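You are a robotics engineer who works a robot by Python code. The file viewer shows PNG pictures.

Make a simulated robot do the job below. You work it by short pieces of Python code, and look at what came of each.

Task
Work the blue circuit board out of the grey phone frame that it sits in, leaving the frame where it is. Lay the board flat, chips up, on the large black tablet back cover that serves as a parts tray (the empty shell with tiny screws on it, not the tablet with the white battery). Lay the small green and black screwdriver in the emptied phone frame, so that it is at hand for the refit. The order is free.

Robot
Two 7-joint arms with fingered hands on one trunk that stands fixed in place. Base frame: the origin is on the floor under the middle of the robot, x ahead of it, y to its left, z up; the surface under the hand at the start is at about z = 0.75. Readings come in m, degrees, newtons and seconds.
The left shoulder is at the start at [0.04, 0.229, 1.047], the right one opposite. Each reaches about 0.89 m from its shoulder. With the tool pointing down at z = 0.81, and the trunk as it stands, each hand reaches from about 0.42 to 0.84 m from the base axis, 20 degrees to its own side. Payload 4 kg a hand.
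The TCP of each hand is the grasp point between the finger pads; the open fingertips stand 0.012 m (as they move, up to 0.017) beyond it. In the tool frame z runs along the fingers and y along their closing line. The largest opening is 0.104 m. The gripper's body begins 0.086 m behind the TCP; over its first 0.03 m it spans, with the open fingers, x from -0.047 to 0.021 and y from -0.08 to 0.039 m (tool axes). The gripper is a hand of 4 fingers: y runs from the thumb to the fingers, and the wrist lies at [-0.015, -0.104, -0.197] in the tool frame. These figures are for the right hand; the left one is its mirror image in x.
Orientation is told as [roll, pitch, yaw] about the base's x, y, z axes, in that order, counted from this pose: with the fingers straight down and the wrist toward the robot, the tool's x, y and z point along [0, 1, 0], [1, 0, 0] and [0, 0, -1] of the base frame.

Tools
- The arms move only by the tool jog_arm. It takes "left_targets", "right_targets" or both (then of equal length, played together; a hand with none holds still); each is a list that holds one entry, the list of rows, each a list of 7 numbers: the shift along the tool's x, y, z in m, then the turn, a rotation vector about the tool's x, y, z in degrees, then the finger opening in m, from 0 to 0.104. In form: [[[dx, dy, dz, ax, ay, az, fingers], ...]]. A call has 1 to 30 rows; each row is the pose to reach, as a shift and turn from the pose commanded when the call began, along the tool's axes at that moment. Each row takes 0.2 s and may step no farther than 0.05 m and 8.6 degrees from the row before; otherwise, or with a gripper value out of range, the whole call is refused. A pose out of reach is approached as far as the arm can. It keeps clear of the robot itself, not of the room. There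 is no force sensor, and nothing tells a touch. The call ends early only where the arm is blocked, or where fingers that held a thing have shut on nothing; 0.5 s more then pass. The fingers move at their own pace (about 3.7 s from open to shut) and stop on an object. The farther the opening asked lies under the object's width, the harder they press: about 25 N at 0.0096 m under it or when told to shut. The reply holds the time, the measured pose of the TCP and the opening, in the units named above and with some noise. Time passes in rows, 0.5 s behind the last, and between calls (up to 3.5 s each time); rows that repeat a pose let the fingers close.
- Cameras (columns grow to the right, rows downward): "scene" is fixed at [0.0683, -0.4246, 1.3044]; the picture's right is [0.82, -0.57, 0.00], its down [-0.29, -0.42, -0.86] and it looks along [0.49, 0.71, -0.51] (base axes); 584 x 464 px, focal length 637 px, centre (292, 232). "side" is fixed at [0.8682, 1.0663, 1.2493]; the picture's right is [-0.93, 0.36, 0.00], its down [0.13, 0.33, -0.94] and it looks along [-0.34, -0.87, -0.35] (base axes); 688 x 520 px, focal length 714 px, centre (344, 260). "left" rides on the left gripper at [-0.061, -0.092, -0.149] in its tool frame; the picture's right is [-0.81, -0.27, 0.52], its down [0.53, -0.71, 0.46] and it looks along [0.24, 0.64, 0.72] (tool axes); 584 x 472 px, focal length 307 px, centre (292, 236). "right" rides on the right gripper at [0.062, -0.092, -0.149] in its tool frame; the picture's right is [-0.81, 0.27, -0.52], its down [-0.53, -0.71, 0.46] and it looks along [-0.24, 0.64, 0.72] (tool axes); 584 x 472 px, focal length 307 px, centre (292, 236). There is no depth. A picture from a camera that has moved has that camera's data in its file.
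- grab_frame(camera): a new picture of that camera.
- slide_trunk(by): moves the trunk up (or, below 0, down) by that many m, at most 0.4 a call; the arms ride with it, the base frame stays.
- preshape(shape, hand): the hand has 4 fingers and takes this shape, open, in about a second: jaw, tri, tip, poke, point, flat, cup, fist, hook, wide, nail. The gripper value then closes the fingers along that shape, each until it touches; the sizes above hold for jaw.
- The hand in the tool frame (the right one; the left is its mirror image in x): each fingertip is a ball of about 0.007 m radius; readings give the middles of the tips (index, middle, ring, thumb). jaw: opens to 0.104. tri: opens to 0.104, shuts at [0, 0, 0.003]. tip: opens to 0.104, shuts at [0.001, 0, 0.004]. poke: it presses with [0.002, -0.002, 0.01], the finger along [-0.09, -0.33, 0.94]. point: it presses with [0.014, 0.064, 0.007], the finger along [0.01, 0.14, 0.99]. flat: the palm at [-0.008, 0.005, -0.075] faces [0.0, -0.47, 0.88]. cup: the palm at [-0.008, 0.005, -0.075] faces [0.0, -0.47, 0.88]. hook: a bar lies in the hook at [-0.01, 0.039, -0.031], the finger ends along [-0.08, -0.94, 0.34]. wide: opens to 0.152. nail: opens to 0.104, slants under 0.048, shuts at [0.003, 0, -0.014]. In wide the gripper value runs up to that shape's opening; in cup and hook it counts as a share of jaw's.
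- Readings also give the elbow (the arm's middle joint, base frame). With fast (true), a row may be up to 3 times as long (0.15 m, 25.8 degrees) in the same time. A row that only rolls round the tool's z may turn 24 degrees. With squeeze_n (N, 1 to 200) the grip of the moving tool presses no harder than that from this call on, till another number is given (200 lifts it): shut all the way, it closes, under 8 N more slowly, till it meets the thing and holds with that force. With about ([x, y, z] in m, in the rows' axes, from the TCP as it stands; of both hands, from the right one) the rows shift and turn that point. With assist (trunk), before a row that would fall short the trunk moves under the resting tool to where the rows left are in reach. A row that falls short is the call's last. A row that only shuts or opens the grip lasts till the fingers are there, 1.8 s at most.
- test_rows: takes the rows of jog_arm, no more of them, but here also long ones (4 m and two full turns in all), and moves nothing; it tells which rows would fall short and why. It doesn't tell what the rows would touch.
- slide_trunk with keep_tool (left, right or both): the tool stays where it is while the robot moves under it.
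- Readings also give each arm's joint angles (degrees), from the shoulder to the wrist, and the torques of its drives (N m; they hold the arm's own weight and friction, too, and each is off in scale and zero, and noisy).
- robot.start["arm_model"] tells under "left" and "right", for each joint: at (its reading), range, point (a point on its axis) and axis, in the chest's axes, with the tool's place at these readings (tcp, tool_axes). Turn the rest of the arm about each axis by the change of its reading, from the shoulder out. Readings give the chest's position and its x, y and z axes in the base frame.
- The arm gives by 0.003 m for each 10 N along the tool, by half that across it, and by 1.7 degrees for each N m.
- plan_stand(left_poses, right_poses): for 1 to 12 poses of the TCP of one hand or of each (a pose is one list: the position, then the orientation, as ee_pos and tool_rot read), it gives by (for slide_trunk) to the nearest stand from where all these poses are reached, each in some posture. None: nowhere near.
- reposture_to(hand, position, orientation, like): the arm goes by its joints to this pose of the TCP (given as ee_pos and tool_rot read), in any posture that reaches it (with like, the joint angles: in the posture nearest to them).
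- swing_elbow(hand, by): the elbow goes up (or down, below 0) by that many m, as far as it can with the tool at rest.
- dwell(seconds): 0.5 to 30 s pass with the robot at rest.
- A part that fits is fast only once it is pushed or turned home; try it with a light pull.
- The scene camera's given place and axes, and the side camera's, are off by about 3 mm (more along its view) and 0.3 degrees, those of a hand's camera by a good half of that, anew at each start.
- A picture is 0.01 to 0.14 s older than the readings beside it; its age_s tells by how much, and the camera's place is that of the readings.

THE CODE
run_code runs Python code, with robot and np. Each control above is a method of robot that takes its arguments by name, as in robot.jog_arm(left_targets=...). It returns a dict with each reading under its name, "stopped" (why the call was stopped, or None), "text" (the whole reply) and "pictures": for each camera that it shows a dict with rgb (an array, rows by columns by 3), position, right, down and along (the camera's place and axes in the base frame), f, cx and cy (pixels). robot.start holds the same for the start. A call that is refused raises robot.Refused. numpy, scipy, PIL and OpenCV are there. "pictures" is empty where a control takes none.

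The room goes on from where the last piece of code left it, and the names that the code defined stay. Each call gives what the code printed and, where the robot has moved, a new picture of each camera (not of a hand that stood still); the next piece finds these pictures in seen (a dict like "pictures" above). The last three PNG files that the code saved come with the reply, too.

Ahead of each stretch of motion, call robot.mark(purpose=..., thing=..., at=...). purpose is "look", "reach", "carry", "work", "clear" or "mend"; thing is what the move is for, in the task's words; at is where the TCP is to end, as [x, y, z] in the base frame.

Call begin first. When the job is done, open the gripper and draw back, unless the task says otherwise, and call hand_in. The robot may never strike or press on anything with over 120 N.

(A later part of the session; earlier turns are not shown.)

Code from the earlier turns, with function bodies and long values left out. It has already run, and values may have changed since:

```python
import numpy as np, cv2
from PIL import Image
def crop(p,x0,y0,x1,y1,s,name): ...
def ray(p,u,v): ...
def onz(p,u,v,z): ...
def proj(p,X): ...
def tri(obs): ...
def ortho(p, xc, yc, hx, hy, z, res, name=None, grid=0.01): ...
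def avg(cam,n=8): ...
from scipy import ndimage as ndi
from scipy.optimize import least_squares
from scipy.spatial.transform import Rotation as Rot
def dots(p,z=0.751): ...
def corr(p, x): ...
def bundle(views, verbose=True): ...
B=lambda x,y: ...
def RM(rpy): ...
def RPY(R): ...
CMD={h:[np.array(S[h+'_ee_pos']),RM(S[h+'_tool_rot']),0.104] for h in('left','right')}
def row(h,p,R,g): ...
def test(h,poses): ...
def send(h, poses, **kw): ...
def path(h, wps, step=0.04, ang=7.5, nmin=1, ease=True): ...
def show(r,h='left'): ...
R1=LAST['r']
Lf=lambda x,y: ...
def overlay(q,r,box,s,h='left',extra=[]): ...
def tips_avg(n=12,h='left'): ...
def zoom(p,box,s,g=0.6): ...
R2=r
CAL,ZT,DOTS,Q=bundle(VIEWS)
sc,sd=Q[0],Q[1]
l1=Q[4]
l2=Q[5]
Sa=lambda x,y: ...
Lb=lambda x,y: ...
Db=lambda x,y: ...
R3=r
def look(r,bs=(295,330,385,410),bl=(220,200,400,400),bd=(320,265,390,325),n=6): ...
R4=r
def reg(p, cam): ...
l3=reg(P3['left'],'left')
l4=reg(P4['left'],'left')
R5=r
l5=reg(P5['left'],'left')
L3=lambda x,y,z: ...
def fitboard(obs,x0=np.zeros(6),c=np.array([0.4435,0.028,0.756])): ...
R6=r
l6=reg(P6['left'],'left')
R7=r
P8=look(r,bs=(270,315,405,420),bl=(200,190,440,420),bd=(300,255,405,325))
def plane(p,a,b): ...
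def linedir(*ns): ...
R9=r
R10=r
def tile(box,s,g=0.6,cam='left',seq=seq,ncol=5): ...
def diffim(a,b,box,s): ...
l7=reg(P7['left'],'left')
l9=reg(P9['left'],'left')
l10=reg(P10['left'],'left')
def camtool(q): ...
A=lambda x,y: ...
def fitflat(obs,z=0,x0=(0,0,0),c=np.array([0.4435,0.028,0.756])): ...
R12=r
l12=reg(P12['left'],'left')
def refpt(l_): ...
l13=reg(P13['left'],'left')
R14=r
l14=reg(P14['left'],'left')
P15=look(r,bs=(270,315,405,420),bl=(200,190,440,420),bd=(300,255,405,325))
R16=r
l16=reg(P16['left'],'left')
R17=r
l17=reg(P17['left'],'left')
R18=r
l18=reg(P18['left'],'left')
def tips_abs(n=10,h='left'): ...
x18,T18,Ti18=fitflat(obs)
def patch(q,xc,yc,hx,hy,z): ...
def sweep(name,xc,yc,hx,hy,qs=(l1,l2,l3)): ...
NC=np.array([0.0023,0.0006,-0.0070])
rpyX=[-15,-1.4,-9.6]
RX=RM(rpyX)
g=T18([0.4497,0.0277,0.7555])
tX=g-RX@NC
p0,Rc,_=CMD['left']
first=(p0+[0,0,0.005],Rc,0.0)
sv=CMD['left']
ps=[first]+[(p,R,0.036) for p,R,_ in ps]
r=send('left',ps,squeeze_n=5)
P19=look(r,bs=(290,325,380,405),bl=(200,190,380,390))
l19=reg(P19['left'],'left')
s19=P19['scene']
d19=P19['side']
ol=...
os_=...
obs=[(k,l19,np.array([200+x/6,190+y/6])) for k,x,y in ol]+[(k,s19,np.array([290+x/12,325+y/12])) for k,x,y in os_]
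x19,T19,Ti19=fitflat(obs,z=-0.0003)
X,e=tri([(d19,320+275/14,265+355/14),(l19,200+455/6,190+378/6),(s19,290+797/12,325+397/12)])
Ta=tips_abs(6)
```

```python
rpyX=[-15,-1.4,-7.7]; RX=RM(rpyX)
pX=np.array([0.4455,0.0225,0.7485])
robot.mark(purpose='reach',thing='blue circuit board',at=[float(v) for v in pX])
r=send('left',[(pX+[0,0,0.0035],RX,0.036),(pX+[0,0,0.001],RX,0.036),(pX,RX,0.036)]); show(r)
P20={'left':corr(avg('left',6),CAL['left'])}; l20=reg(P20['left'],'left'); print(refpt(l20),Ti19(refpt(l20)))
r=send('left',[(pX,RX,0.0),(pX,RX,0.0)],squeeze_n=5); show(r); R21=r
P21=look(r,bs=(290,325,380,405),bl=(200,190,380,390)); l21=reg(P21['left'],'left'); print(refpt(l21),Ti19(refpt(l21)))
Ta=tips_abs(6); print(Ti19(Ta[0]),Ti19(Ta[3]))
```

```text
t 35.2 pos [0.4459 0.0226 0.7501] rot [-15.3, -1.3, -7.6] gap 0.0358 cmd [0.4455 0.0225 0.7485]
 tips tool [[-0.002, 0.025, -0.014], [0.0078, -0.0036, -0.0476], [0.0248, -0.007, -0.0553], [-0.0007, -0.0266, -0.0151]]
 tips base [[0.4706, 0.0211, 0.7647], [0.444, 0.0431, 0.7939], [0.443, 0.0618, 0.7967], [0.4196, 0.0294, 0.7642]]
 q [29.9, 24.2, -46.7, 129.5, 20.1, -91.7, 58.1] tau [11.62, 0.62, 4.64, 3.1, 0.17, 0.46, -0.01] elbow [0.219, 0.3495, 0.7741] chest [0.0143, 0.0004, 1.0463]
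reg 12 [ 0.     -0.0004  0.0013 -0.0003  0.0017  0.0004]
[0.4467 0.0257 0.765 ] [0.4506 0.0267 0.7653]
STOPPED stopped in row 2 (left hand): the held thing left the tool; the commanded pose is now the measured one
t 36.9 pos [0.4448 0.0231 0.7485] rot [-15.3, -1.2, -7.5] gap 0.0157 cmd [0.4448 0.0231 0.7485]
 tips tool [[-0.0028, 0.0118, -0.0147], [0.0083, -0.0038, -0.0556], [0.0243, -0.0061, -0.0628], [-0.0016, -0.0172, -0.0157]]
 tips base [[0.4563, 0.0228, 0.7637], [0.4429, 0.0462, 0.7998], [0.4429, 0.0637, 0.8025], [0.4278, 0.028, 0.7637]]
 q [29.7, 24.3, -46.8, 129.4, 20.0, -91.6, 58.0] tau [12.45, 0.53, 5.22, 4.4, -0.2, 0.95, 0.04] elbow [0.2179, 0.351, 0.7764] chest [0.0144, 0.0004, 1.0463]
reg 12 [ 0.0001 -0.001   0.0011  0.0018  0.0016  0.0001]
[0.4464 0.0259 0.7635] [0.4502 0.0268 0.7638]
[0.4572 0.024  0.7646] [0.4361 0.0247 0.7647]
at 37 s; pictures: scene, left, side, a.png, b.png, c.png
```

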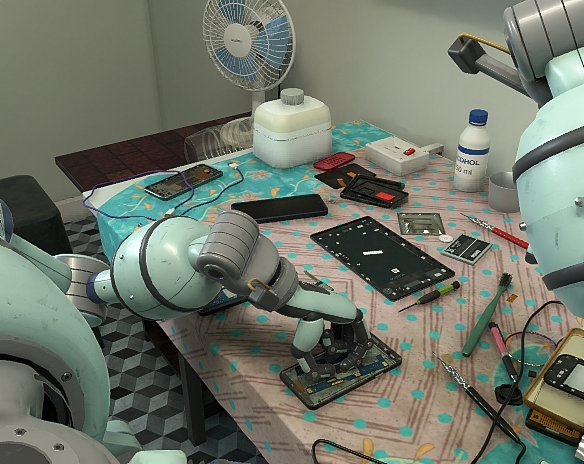

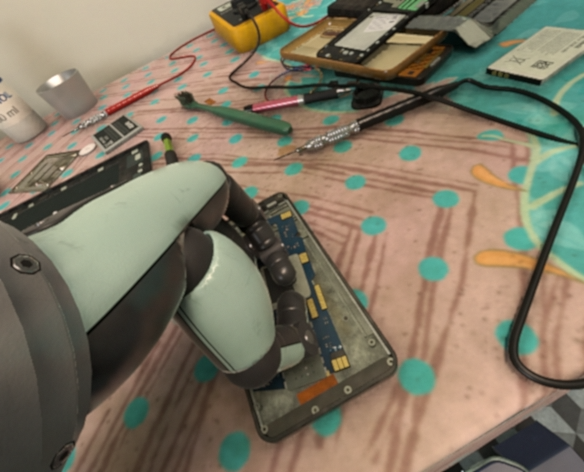

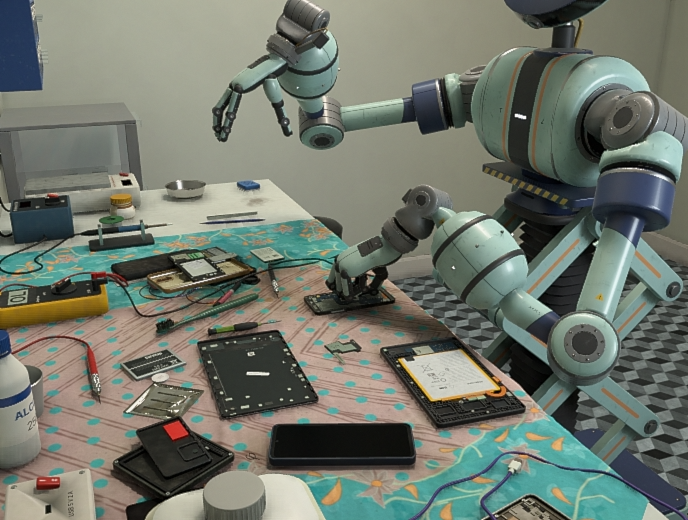

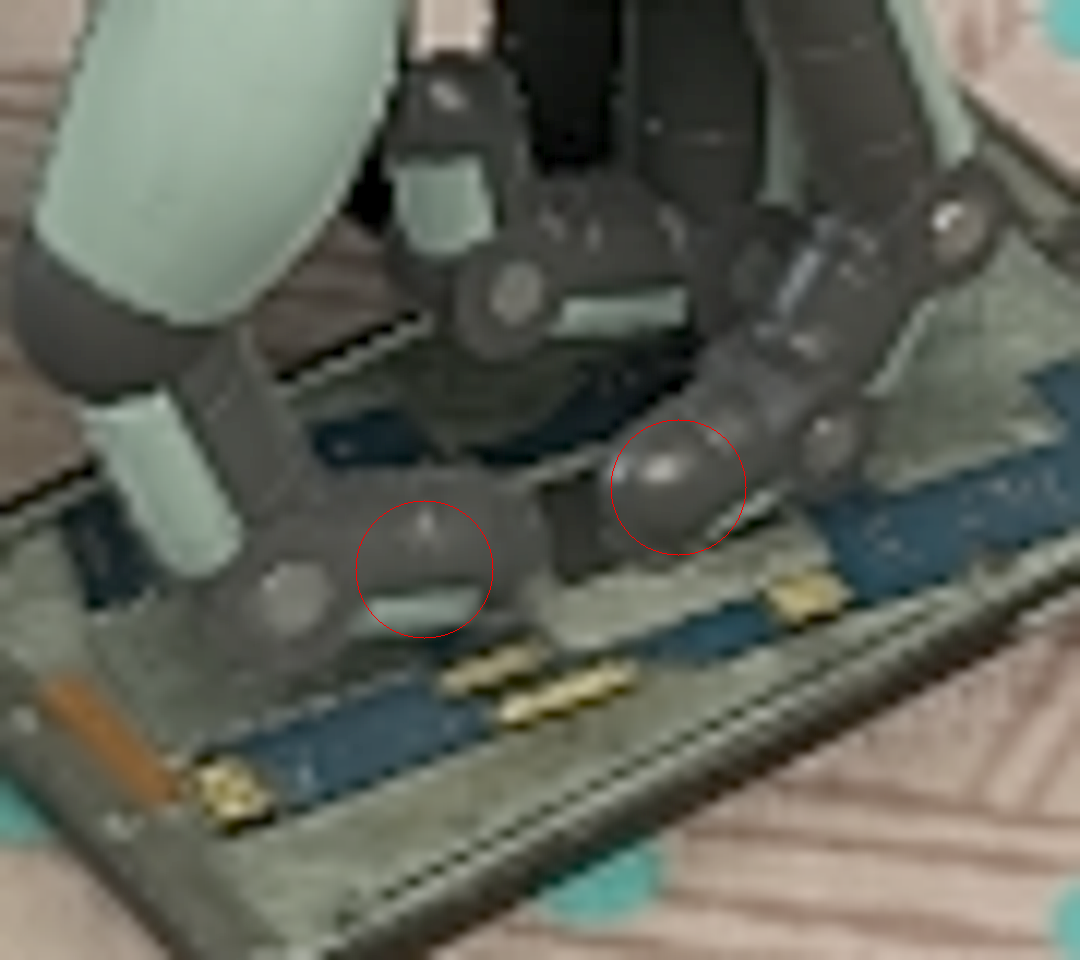

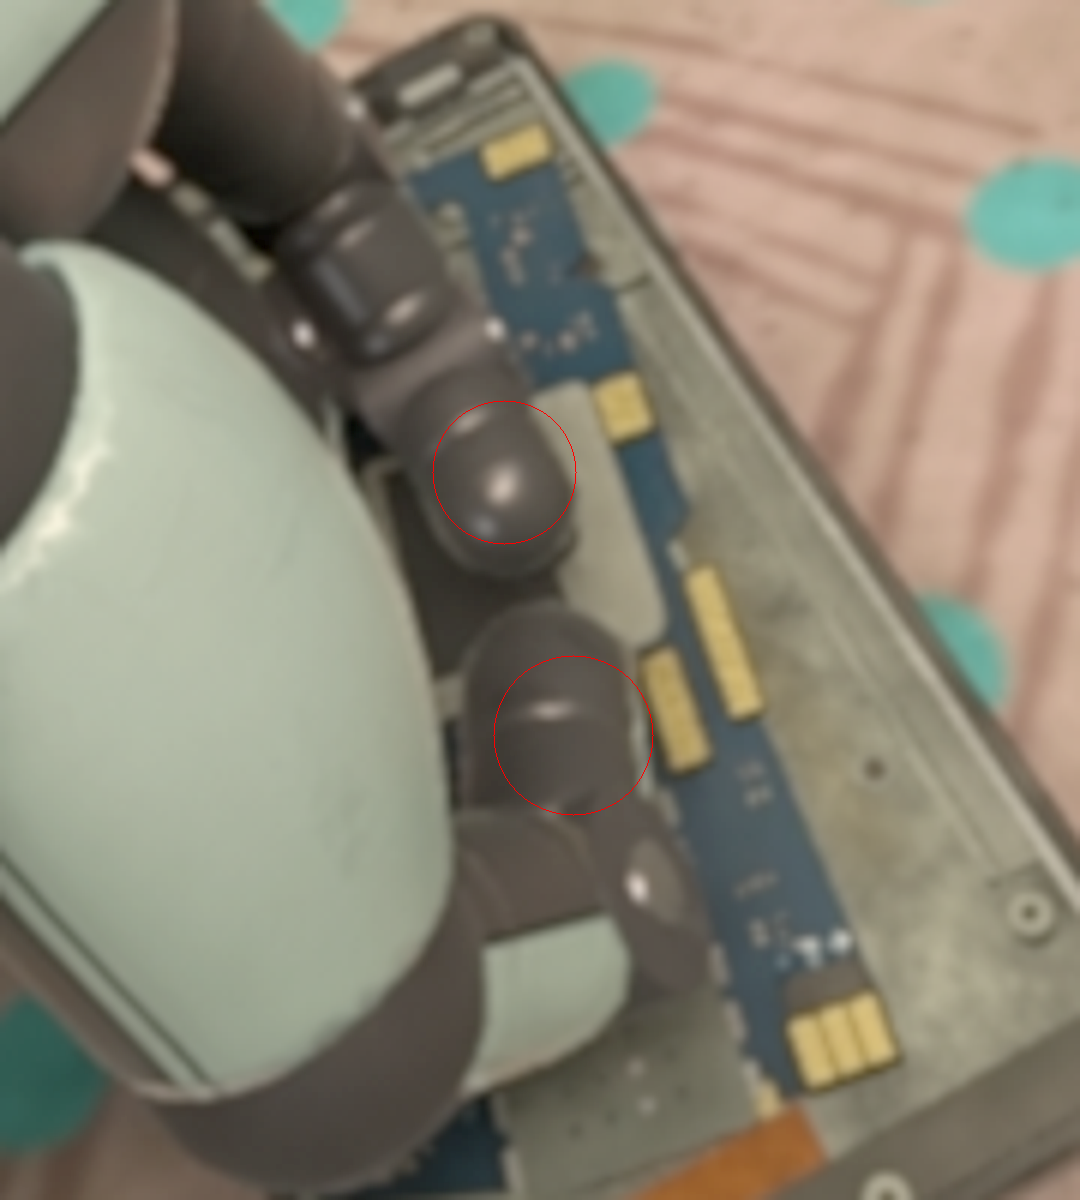

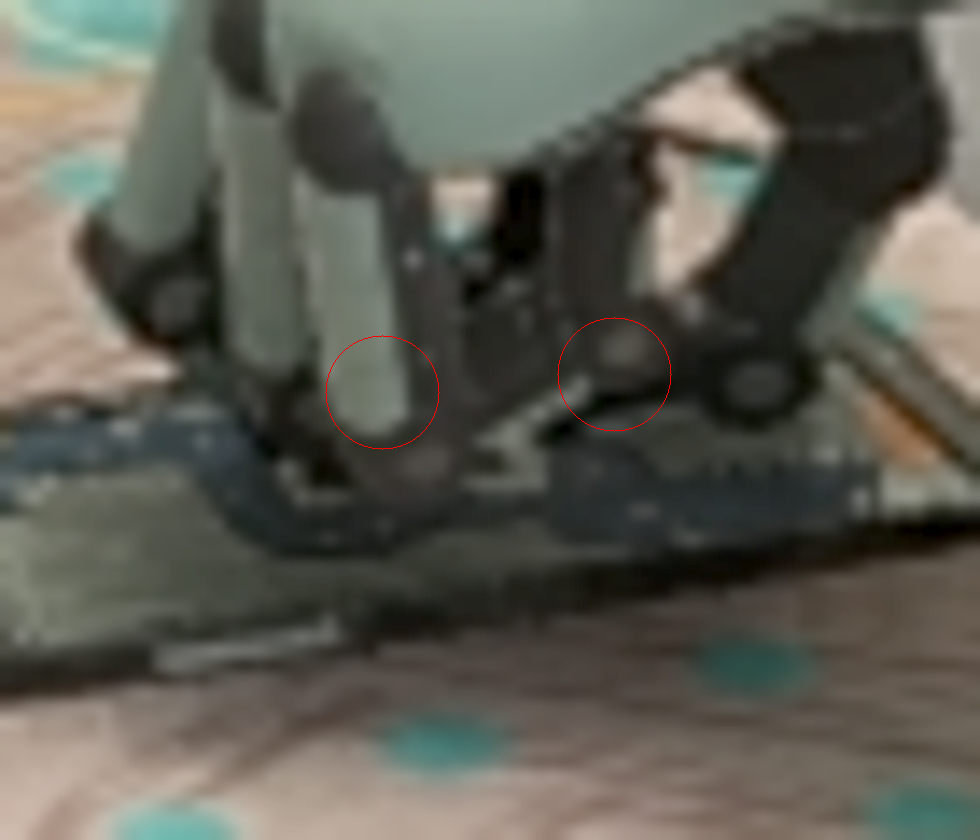

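```python
def hp(p):
    g=np.log(p['rgb'].astype(np.float32)+10); g=np.stack([g[...,1]-g[...,0],g.mean(2)],-1)
    return cv2.GaussianBlur(g,(0,0),1.0)-cv2.GaussianBlur(g,(0,0),4)
handmask=np.zeros((472,584),np.uint8)
cv2.fillPoly(handmask,[np.array([[0,205],[40,215],[190,148],[240,155],[305,255],[345,380],[325,415],[270,415],[165,335],[105,410],[60,472],[0,472]])],1)
def tablepts(q):
    vv,uu=np.mgrid[4:468,4:580]; uu=uu.ravel();vv=vv.ravel()
    d=q['along'][None]+q['right'][None]*((uu+.5-q['cx'])/q['f'])[:,None]+q['down'][None]*((vv+.5-q['cy'])/q['f'])[:,None]
    X=q['position']+d*((ZT-q['position'][2])/d[:,2])[:,None]
    H=hp(q); gm=np.hypot(*np.gradient(H[...,0]))+np.hypot(*np.gradient(H[...,1]))
    m=(d[:,2]<0)&(X[:,0]>0.358)&(X[:,0]<0.55)&(X[:,1]>-0.22)&(X[:,1]<0.16)&(handmask[vv,uu]==0)&(gm[vv,uu]>0.012)
    m&=~((X[:,0]>0.370)&(X[:,0]<0.545)&(X[:,1]>-0.022)&(X[:,1]<0.074))
    m&=ndi.minimum_filter(q['rgb'].max(2),13)[vv,uu]>70
    return X[m],H[vv[m],uu[m]]
Xr,Hr=tablepts(l2); print(len(Xr))
def preg(q,Xr=Xr,Hr=Hr):
    H=hp(q); uv=proj(q,Xr); ok=(uv[:,0]>8)&(uv[:,0]<576)&(uv[:,1]>8)&(uv[:,1]<464)
    ok[ok]&=handmask[uv[ok,1].astype(int),uv[ok,0].astype(int)]==0
    X=Xr[ok];Hh=Hr[ok]; sg=np.array([.001]*3+[.003]*3)
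    def f(x):
        uv=proj(corr(q,x*sg),X)-.5
        return np.concatenate([ndi.map_coordinates(H[...,k].astype(float),[uv[:,1],uv[:,0]],order=1)-Hh[:,k] for k in range(2)])/0.01
    s=least_squares(f,np.zeros(6),loss='cauchy',f_scale=1.5,diff_step=None)
    return corr(q,s.x*sg)
for n,l_,r_ in [('1',l1,R1),('2',l2,R2),('3',l3,R3),('4',l4,R4),('5',l5,R5),('6',l6,R6),('7',l7,R7),('9',l9,R9),('10',l10,R10),('12',l12,R12),('13',l13,R14),('14',l14,R14),('16',l16,R16),('17',l17,R17),('18',l18,R18)]:
    q=preg(l_); print(n,refpt(q),refpt(l_)[2].round(4),r_['left_ee_pos'][2])
```

```text
27096
1 [0.4424 0.0279 0.8138] 0.8138 0.7988
2 [0.442  0.028  0.7762] 0.7762 0.7611
3 [0.4441 0.03   0.764 ] 0.764 0.7493
4 [0.4444 0.0298 0.7629] 0.7629 0.7485
5 [0.4442 0.0298 0.7852] 0.7852 0.7704
6 [0.4377 0.031  0.768 ] 0.7681 0.7526
7 [0.437  0.0296 0.7629] 0.7629 0.7489
9 [0.4108 0.0344 0.764 ] 0.7641 0.7492
10 [0.4107 0.0334 0.764 ] 0.764 0.7491
12 [0.4449 0.0264 0.7687] 0.7687 0.7533
13 [0.4448 0.0269 0.764 ] 0.764 0.749
14 [0.4446 0.0268 0.7641] 0.7641 0.749
16 [0.443  0.0271 0.7639] 0.7639 0.7483
17 [0.4433 0.0274 0.7639] 0.764 0.7484
18 [0.4468 0.0292 0.7646] 0.7646 0.7498
at 37 s; pictures: none, as the robot has not moved
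```

```python
s21=P21['scene']
ol=[('gold near',843,1042),('gold long',724,642),('gold short',675,710),('gold mid',624,406),('gold far',516,152)]
os_=[('gold near',231,792),('gold long',566,693),('gold mid',806,596)]
obs=[(k,l21,np.array([200+x/6,190+y/6])) for k,x,y in ol]+[(k,s21,np.array([290+x/12,325+y/12])) for k,x,y in os_]
x21,T21,Ti21=fitflat(obs,z=-0.0003)
def framepose(q,q0=None):
    q0=q0 or sc
    xs,ys=np.meshgrid(np.arange(0.372,0.528,0.0005),np.arange(-0.013,0.071,0.0005),indexing='ij')
    m=((xs<0.3855)|(xs>0.511)|(ys<0.0)|(ys>0.0635))&(xs>0.376)&(xs<0.524)&(ys>-0.009)&(ys<0.068)
    X=np.c_[xs[m],ys[m],np.full(m.sum(),0.7574)]; c=np.array([0.45,0.031,0.7574])
    def samp(p,X,s):
        uv=proj(p,X)-.5; return ndi.map_coordinates(cv2.GaussianBlur(p['rgb'].astype(float).mean(2),(0,0),s),[uv[:,1],uv[:,0]],order=1)
    x=np.zeros(3)
    for s_ in (3,1.5,0.7):
        a=samp(q0,X,s_)
        x=least_squares(lambda x:samp(q,Rot.from_rotvec([0,0,x[2]*0.02]).apply(X-c)+c+[x[0]*.001,x[1]*.001,0],s_)-a,x,loss='cauchy',f_scale=8).x
    return x*[1,1,np.degrees(0.02)]
for n,Pn in [('8',P8),('15',P15),('19',P19),('21',P21)]: print(n,'frame shift mm, yaw',framepose(Pn['scene']))
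print('far edge',[Ti19(onz(s19,290+x/12,325+y/12,0.7552)) for x,y in [(665,385),(730,445),(810,512)]], Ti19(onz(l19,200+420/6,190+492/6,0.7552)))
Image.fromarray(np.hstack([ortho(l21,0.45,0.03,0.085,0.045,0.7555,0.00018),ortho(s21,0.45,0.03,0.085,0.045,0.7555,0.00018),ortho(sc,0.45,0.03,0.085,0.045,0.7555,0.00018)])).save('a.png')
```

```text
shift [ 0.0051 -0.0014] yaw -9.720558867754352 rms 0.2987589246113597
8 frame shift mm, yaw [ 0.2988  0.1438 -0.0211]
15 frame shift mm, yaw [ 0.3591  0.3538 -0.3351]
19 frame shift mm, yaw [ 0.1473  0.5028 -0.3232]
21 frame shift mm, yaw [ 4.3002 -0.1247 -0.0996]
far edge [array([0.472 , 0.0475, 0.7555]), array([0.4735, 0.0365, 0.7555]), array([0.4758, 0.0241, 0.7555])] [0.4747 0.0356 0.7555]
at 37 s; pictures: a.png
```

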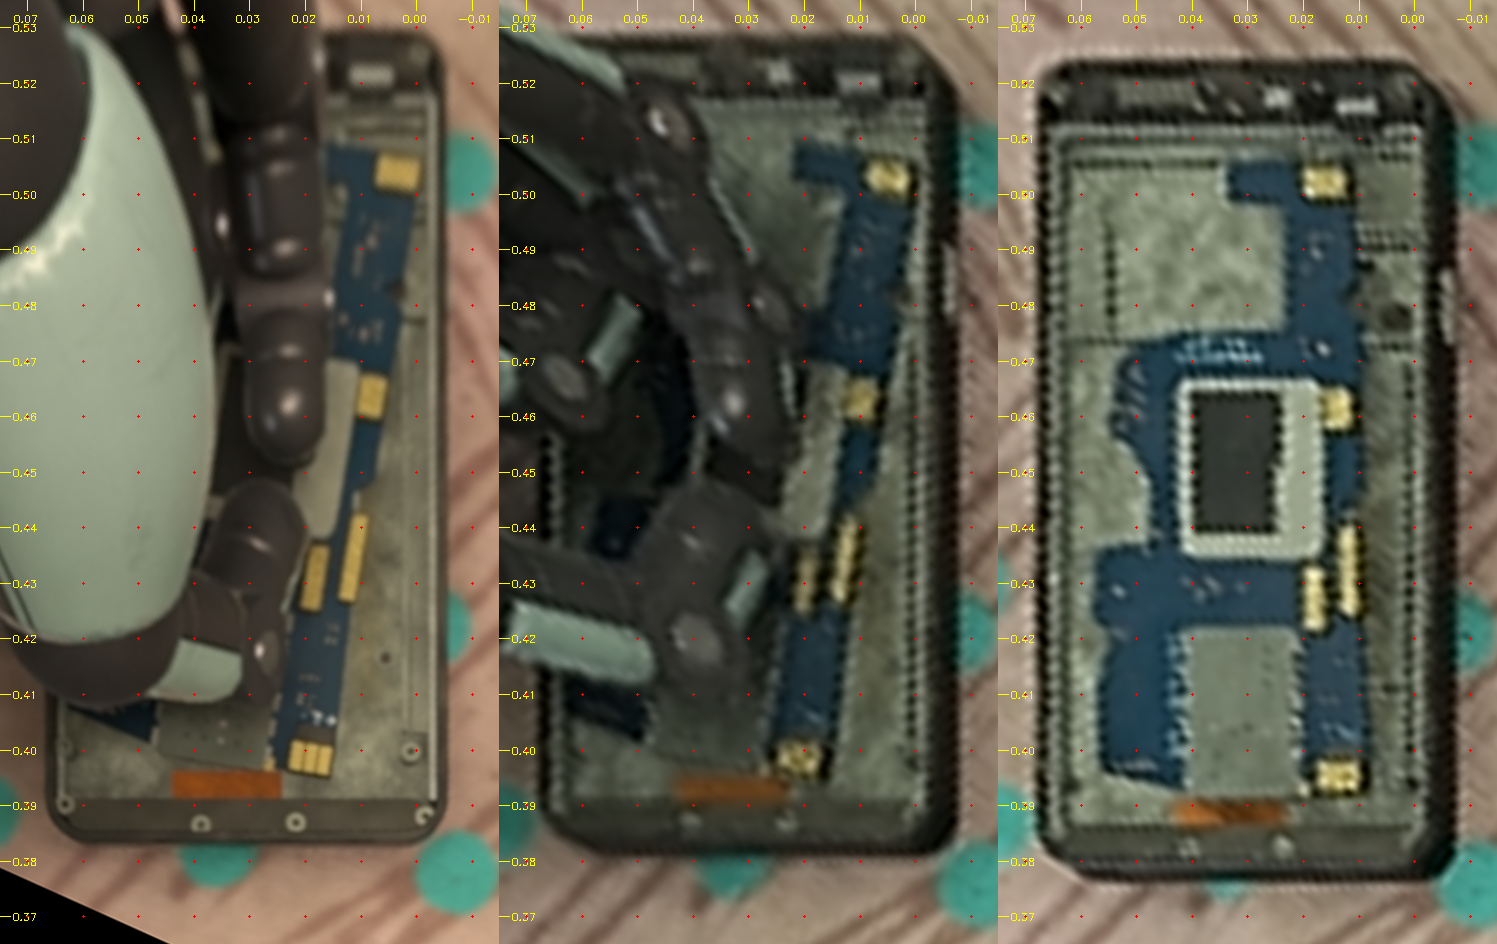

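```python
REF=np.array([-0.0012,-0.0005,-0.015])
def off_now(l_): return CMD['left'][0]+CMD['left'][1]@REF-refpt(l_)
o=off_now(l21); print('off',o)
rpyX=[-3,2.0,-3.8]; RX=RM(rpyX)
tgt=T21([0.4543,0.0277,0.756]); tgt[2]=0.7619
pX=tgt-RX@REF+o*[0.5,0.5,1]; print(tgt,pX)
robot.mark(purpose='mend',thing='blue circuit board',at=[float(v) for v in pX])
p0,Rc,_=CMD['left']; e0=RPY(Rc)
ps=[(p0+[0,0,0.005],Rc,0.008)]
for t in (0.2,0.4,0.6,0.8,1.0): ps.append((p0+(pX-p0)*t+[0,0,0.008],RM(e0+(np.array(rpyX)-e0)*t),0.0415))
ps+=[(pX+[0,0,0.006],RX,0.0415),(pX+[0,0,0.004],RX,0.0415),(pX+[0,0,0.002],RX,0.0415),(pX,RX,0.0415)]
r=send('left',ps,squeeze_n=5); show(r); R22=r
P22=look(r,bs=(295,325,385,405),bl=(200,190,380,390)); l22=reg(P22['left'],'left'); print(refpt(l22),Ti21(refpt(l22)))
Ta=tips_abs(6); print(Ti21(Ta[0]),Ti21(Ta[3]))
```

```text
off [-0.0021  0.0001 -0.0003]
[0.4592 0.0245 0.7619] [0.4581 0.025  0.7466]
t 39.7 pos [0.4582 0.0242 0.7479] rot [-3.1, 1.9, -4.1] gap 0.0415 cmd [0.4581 0.025  0.7466]
 tips tool [[-0.0012, 0.0276, -0.0139], [0.0088, -0.0035, -0.0464], [0.0255, -0.0069, -0.0548], [-0.0011, -0.0292, -0.0157]]
 tips base [[0.4861, 0.0217, 0.7609], [0.457, 0.0356, 0.7938], [0.4551, 0.0529, 0.8014], [0.4296, 0.026, 0.7646]]
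 q [37.4, 18.4, -52.5, 123.5, 15.8, -105.2, 57.6] tau [14.15, -0.3, 5.21, 3.14, 0.09, 0.35, -0.02] elbow [0.2557, 0.3147, 0.7958] chest [0.0143, 0.0004, 1.0463]
reg 15 [-0.0004 -0.0011  0.0005  0.0002  0.0013  0.0013]
[0.4603 0.0249 0.763 ] [0.4553 0.0283 0.7633]
[0.4822 0.0294 0.7601] [0.4253 0.0245 0.7628]
at 40 s; pictures: scene, left, side, a.png, b.png, c.png
```

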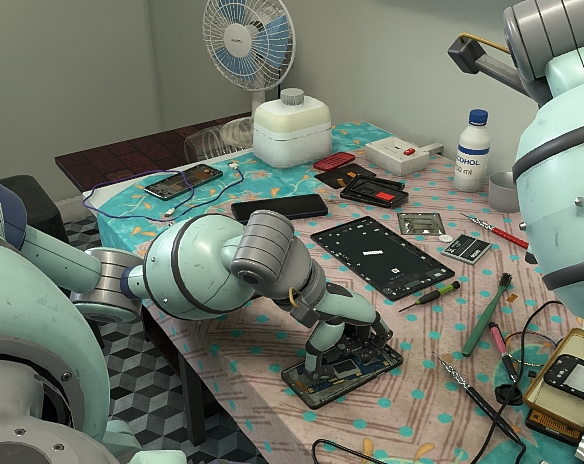

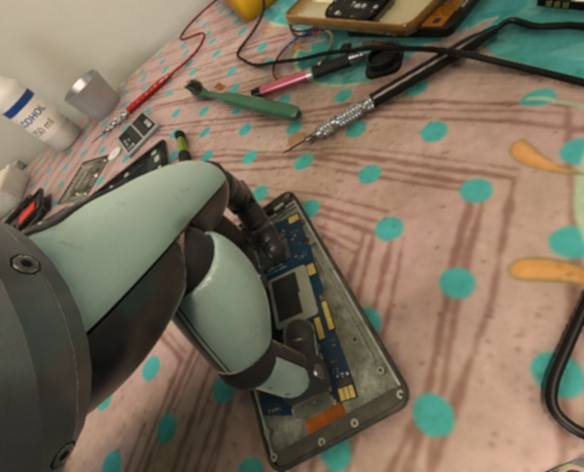

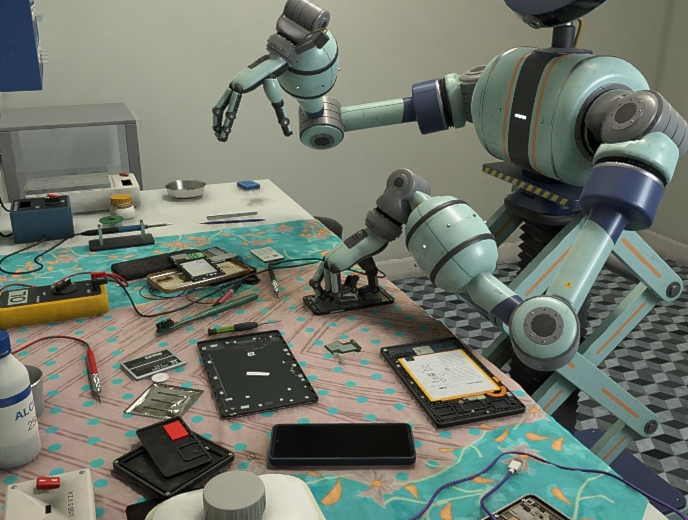

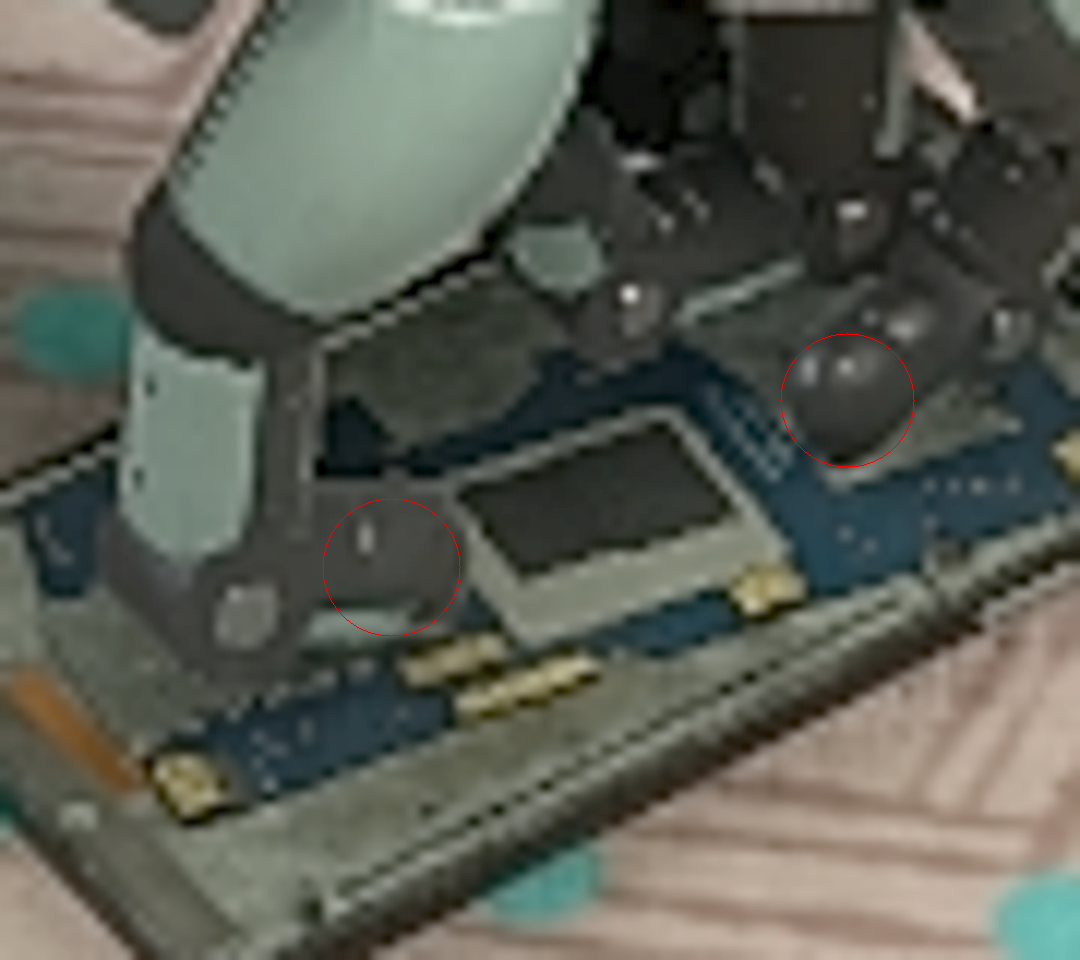

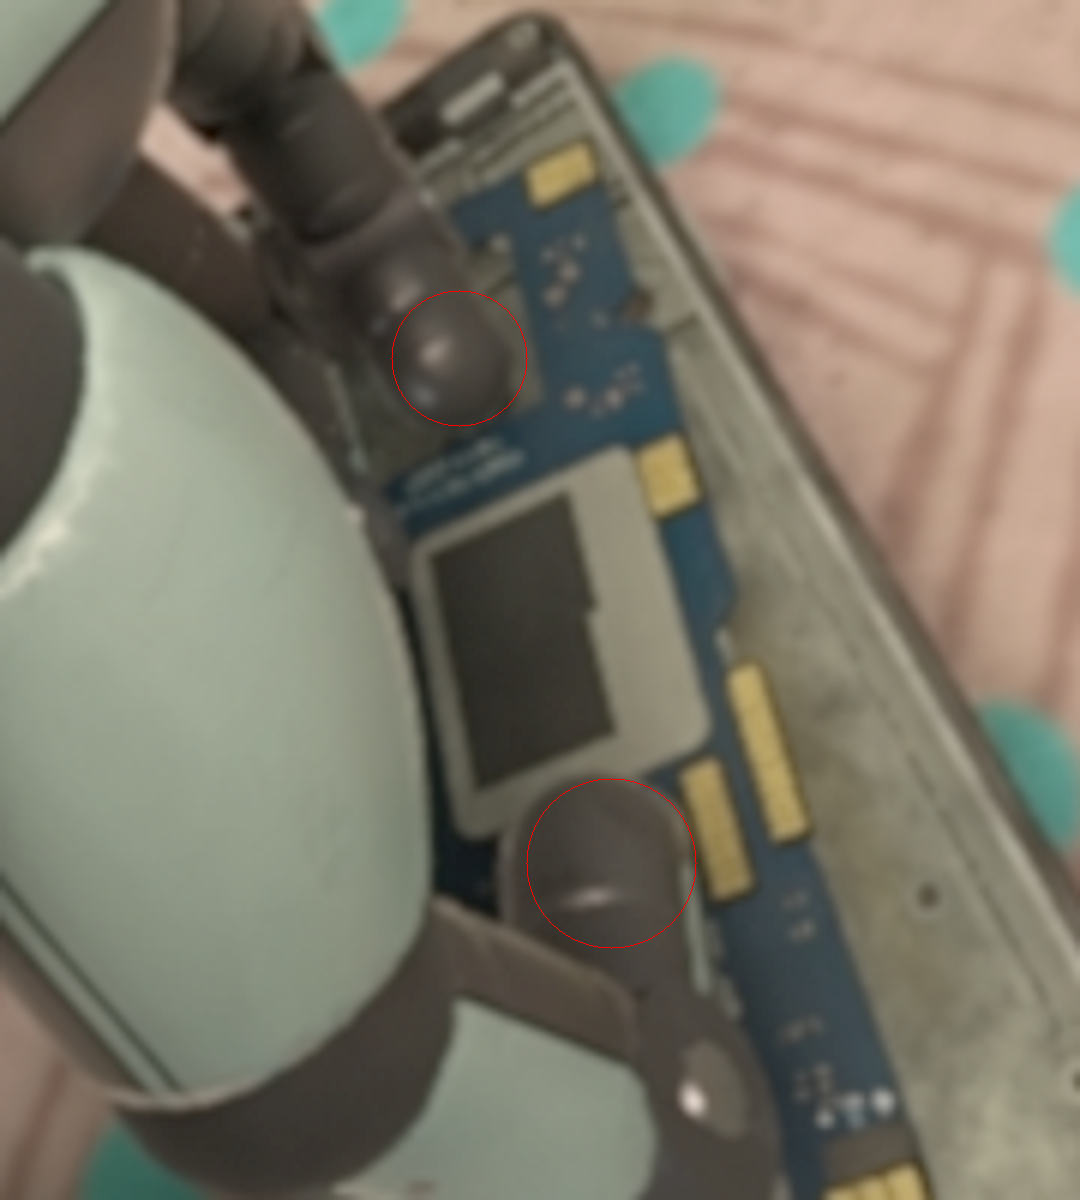

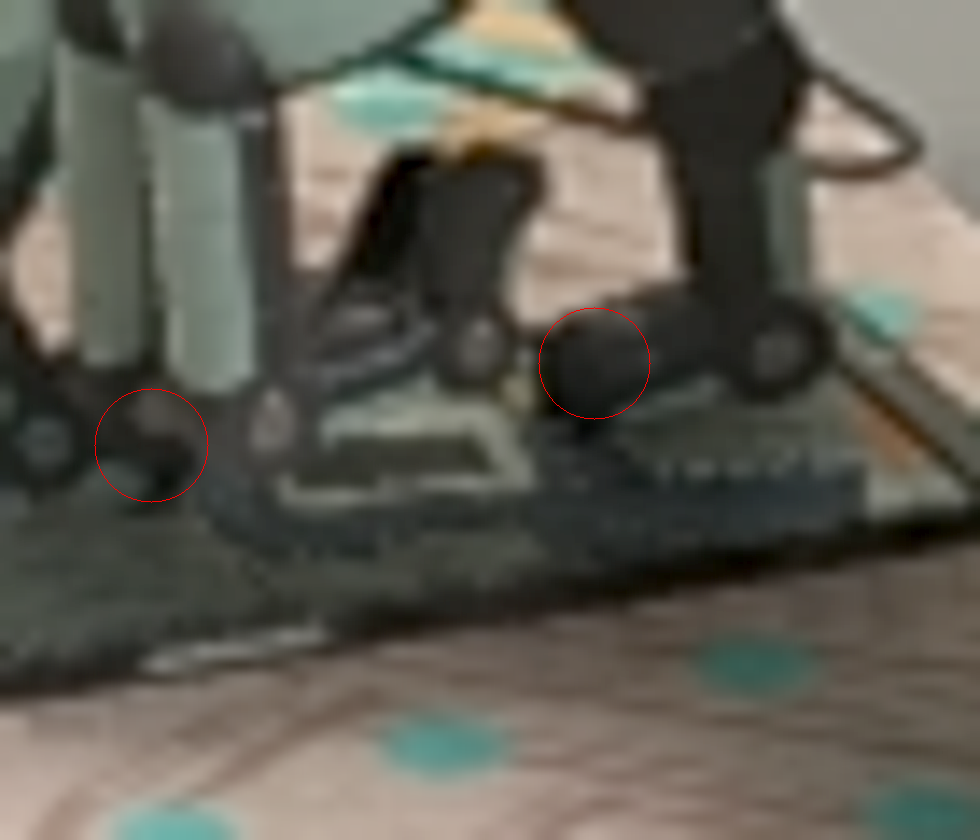

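```python
robot.mark(purpose='reach',thing='blue circuit board',at=[float(v) for v in pX])
pX2=pX+[0,0,-0.0004]
r=send('left',[(pX2,RX,0.029),(pX2,RX,0.029)],squeeze_n=5); show(r); R23=r
P23=look(r,bs=(295,325,385,405),bl=(200,190,380,390)); l23=reg(P23['left'],'left'); print(refpt(l23),Ti21(refpt(l23)))
Ta=tips_abs(6); print(Ti21(Ta[0]),Ti21(Ta[3]))
```

```text
t 41.4 pos [0.4583 0.0244 0.7477] rot [-3.1, 1.8, -4.0] gap 0.0346 cmd [0.4581 0.025  0.7462]
 tips tool [[-0.0024, 0.0236, -0.0145], [0.009, -0.0027, -0.056], [0.0251, -0.0058, -0.0634], [-0.0022, -0.0252, -0.0147]]
 tips base [[0.4822, 0.0211, 0.7616], [0.4582, 0.0365, 0.8032], [0.4564, 0.0531, 0.8098], [0.4335, 0.0247, 0.7633]]
 q [37.4, 18.4, -52.5, 123.5, 15.7, -105.2, 57.6] tau [13.05, -0.44, 4.27, 3.43, 0.19, 0.28, 0.05] elbow [0.2571, 0.3153, 0.7929] chest [0.0143, 0.0004, 1.0463]
reg 15 [-0.0004 -0.0011  0.0006  0.0005  0.0012  0.0014]
[0.4605 0.025  0.7628] [0.4555 0.0284 0.7631]
[0.4782 0.0291 0.7598] [0.4285 0.0239 0.7624]
at 41 s; pictures: scene, left, side, a.png, b.png, c.png
```

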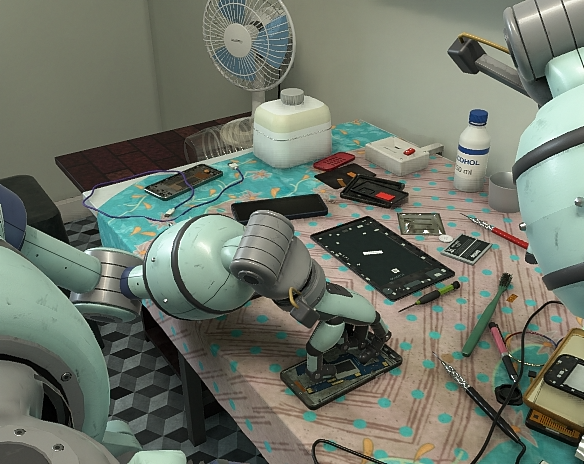

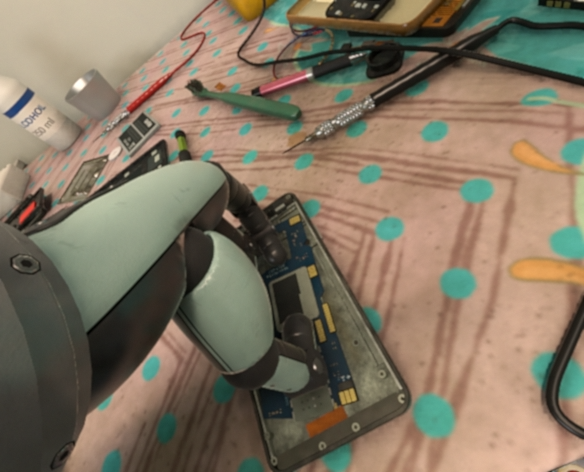

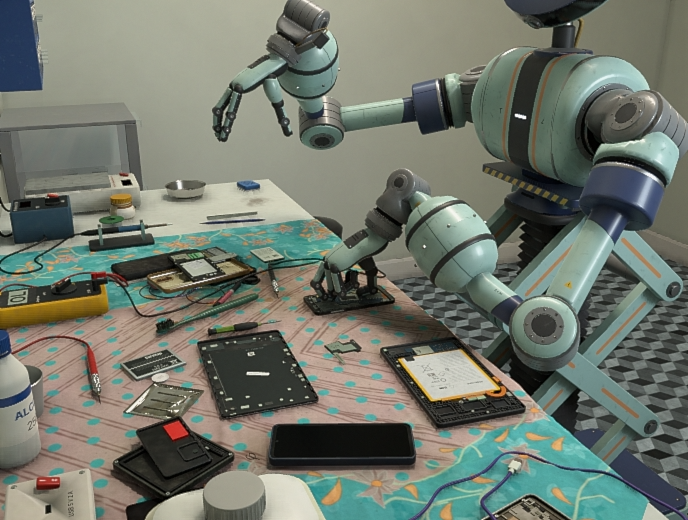

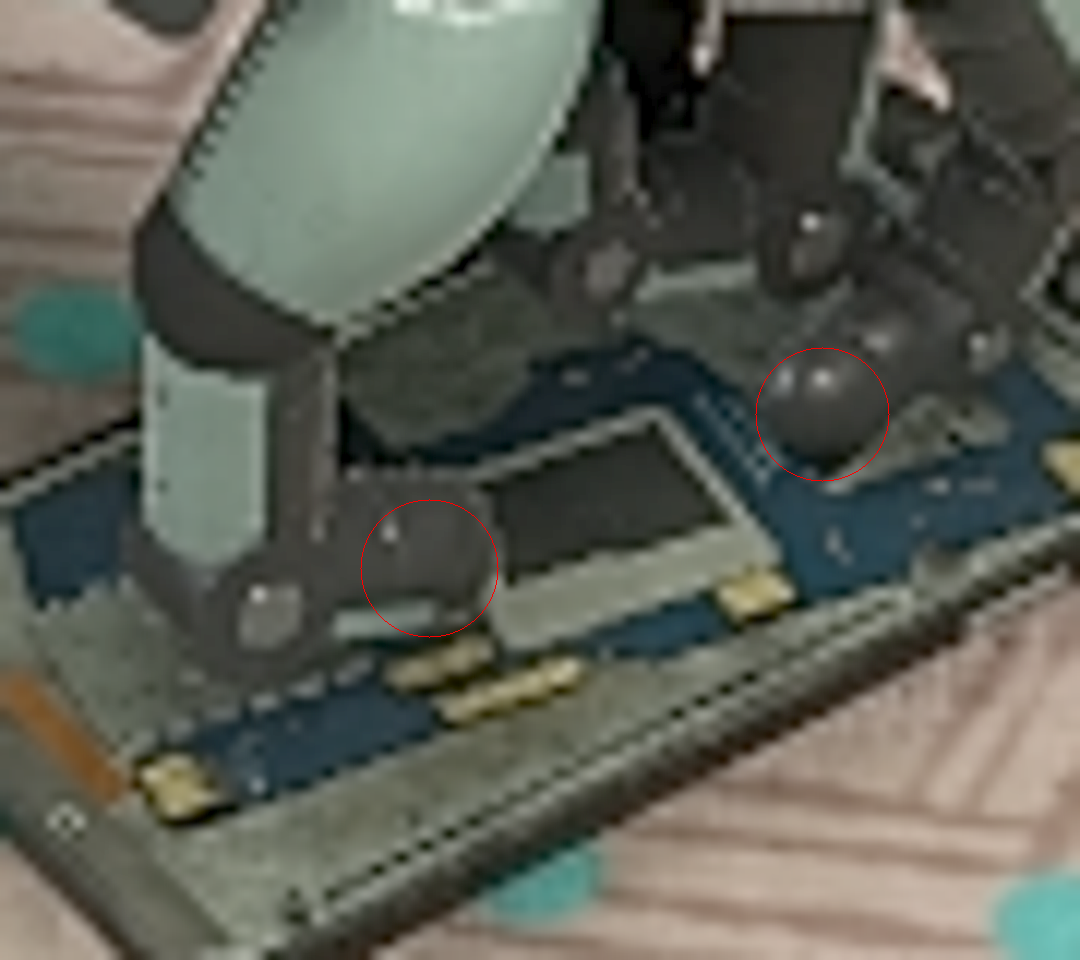

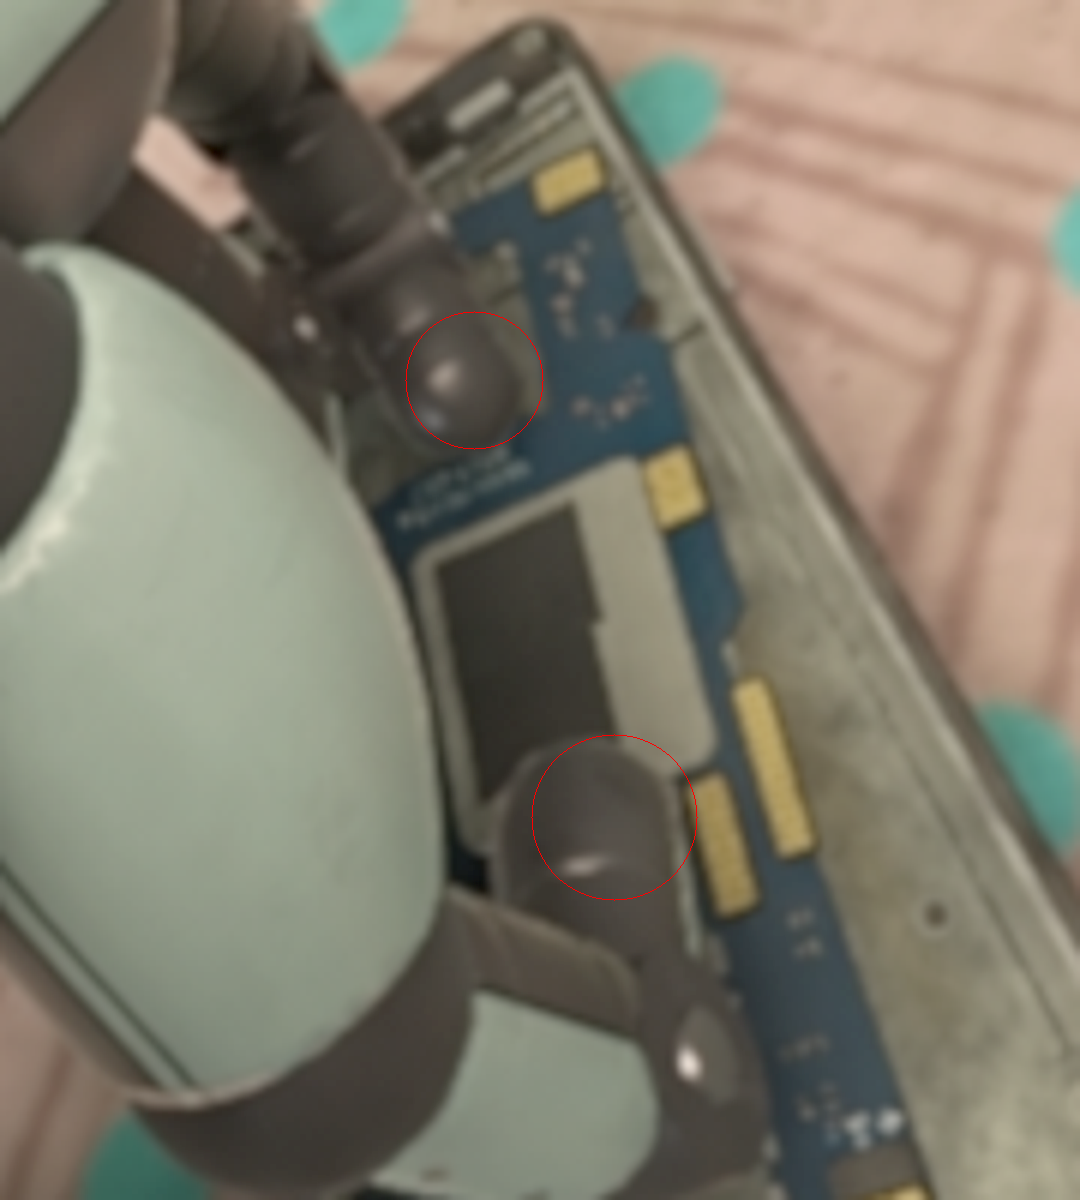

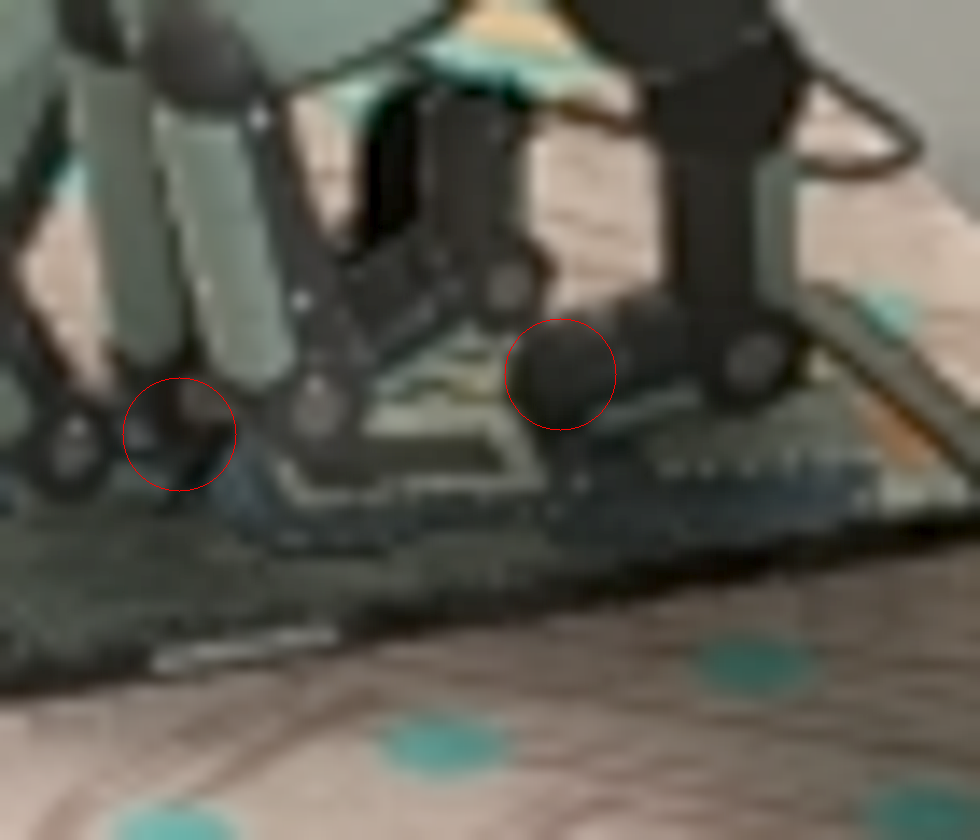

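```python
robot.mark(purpose='carry',thing='blue circuit board',at=[float(v) for v in pX2+[0,0,0.008]])
r=send('left',[(pX2+[0,0,dz],RX,0.029) for dz in (0.0007,0.0014,0.0022,0.0035,0.0055,0.008)],squeeze_n=5); show(r); R24=r
P24=look(r,bs=(270,315,405,420),bl=(220,180,420,470),bd=(300,255,405,325)); l24=reg(P24['left'],'left'); print(refpt(l24))
```

```text
STOPPED stopped in row 6 (left hand): the held thing left the tool; the commanded pose is now the measured one
t 43.3 pos [0.4585 0.0249 0.7548] rot [-3.1, 1.8, -4.0] gap 0.0277 cmd [0.4585 0.0249 0.7548]
 tips tool [[-0.0012, 0.021, -0.0145], [0.0091, -0.0039, -0.0511], [0.0252, -0.0067, -0.0587], [-0.0022, -0.0215, -0.0148]]
 tips base [[0.4799, 0.023, 0.7687], [0.457, 0.0369, 0.8054], [0.4556, 0.0535, 0.8122], [0.4374, 0.025, 0.7704]]
 q [38.0, 18.1, -52.1, 124.0, 16.2, -106.3, 57.6] tau [13.81, -1.28, 5.66, 3.75, -0.14, 0.65, 0.16] elbow [0.2617, 0.3147, 0.7954] chest [0.0146, 0.0004, 1.0463]
reg 15 [ 0.0005 -0.001   0.0014 -0.0002  0.0009  0.0023]
[0.4598 0.0249 0.7697]
at 43 s; pictures: scene, left, side, a.png, b.png, c.png
```

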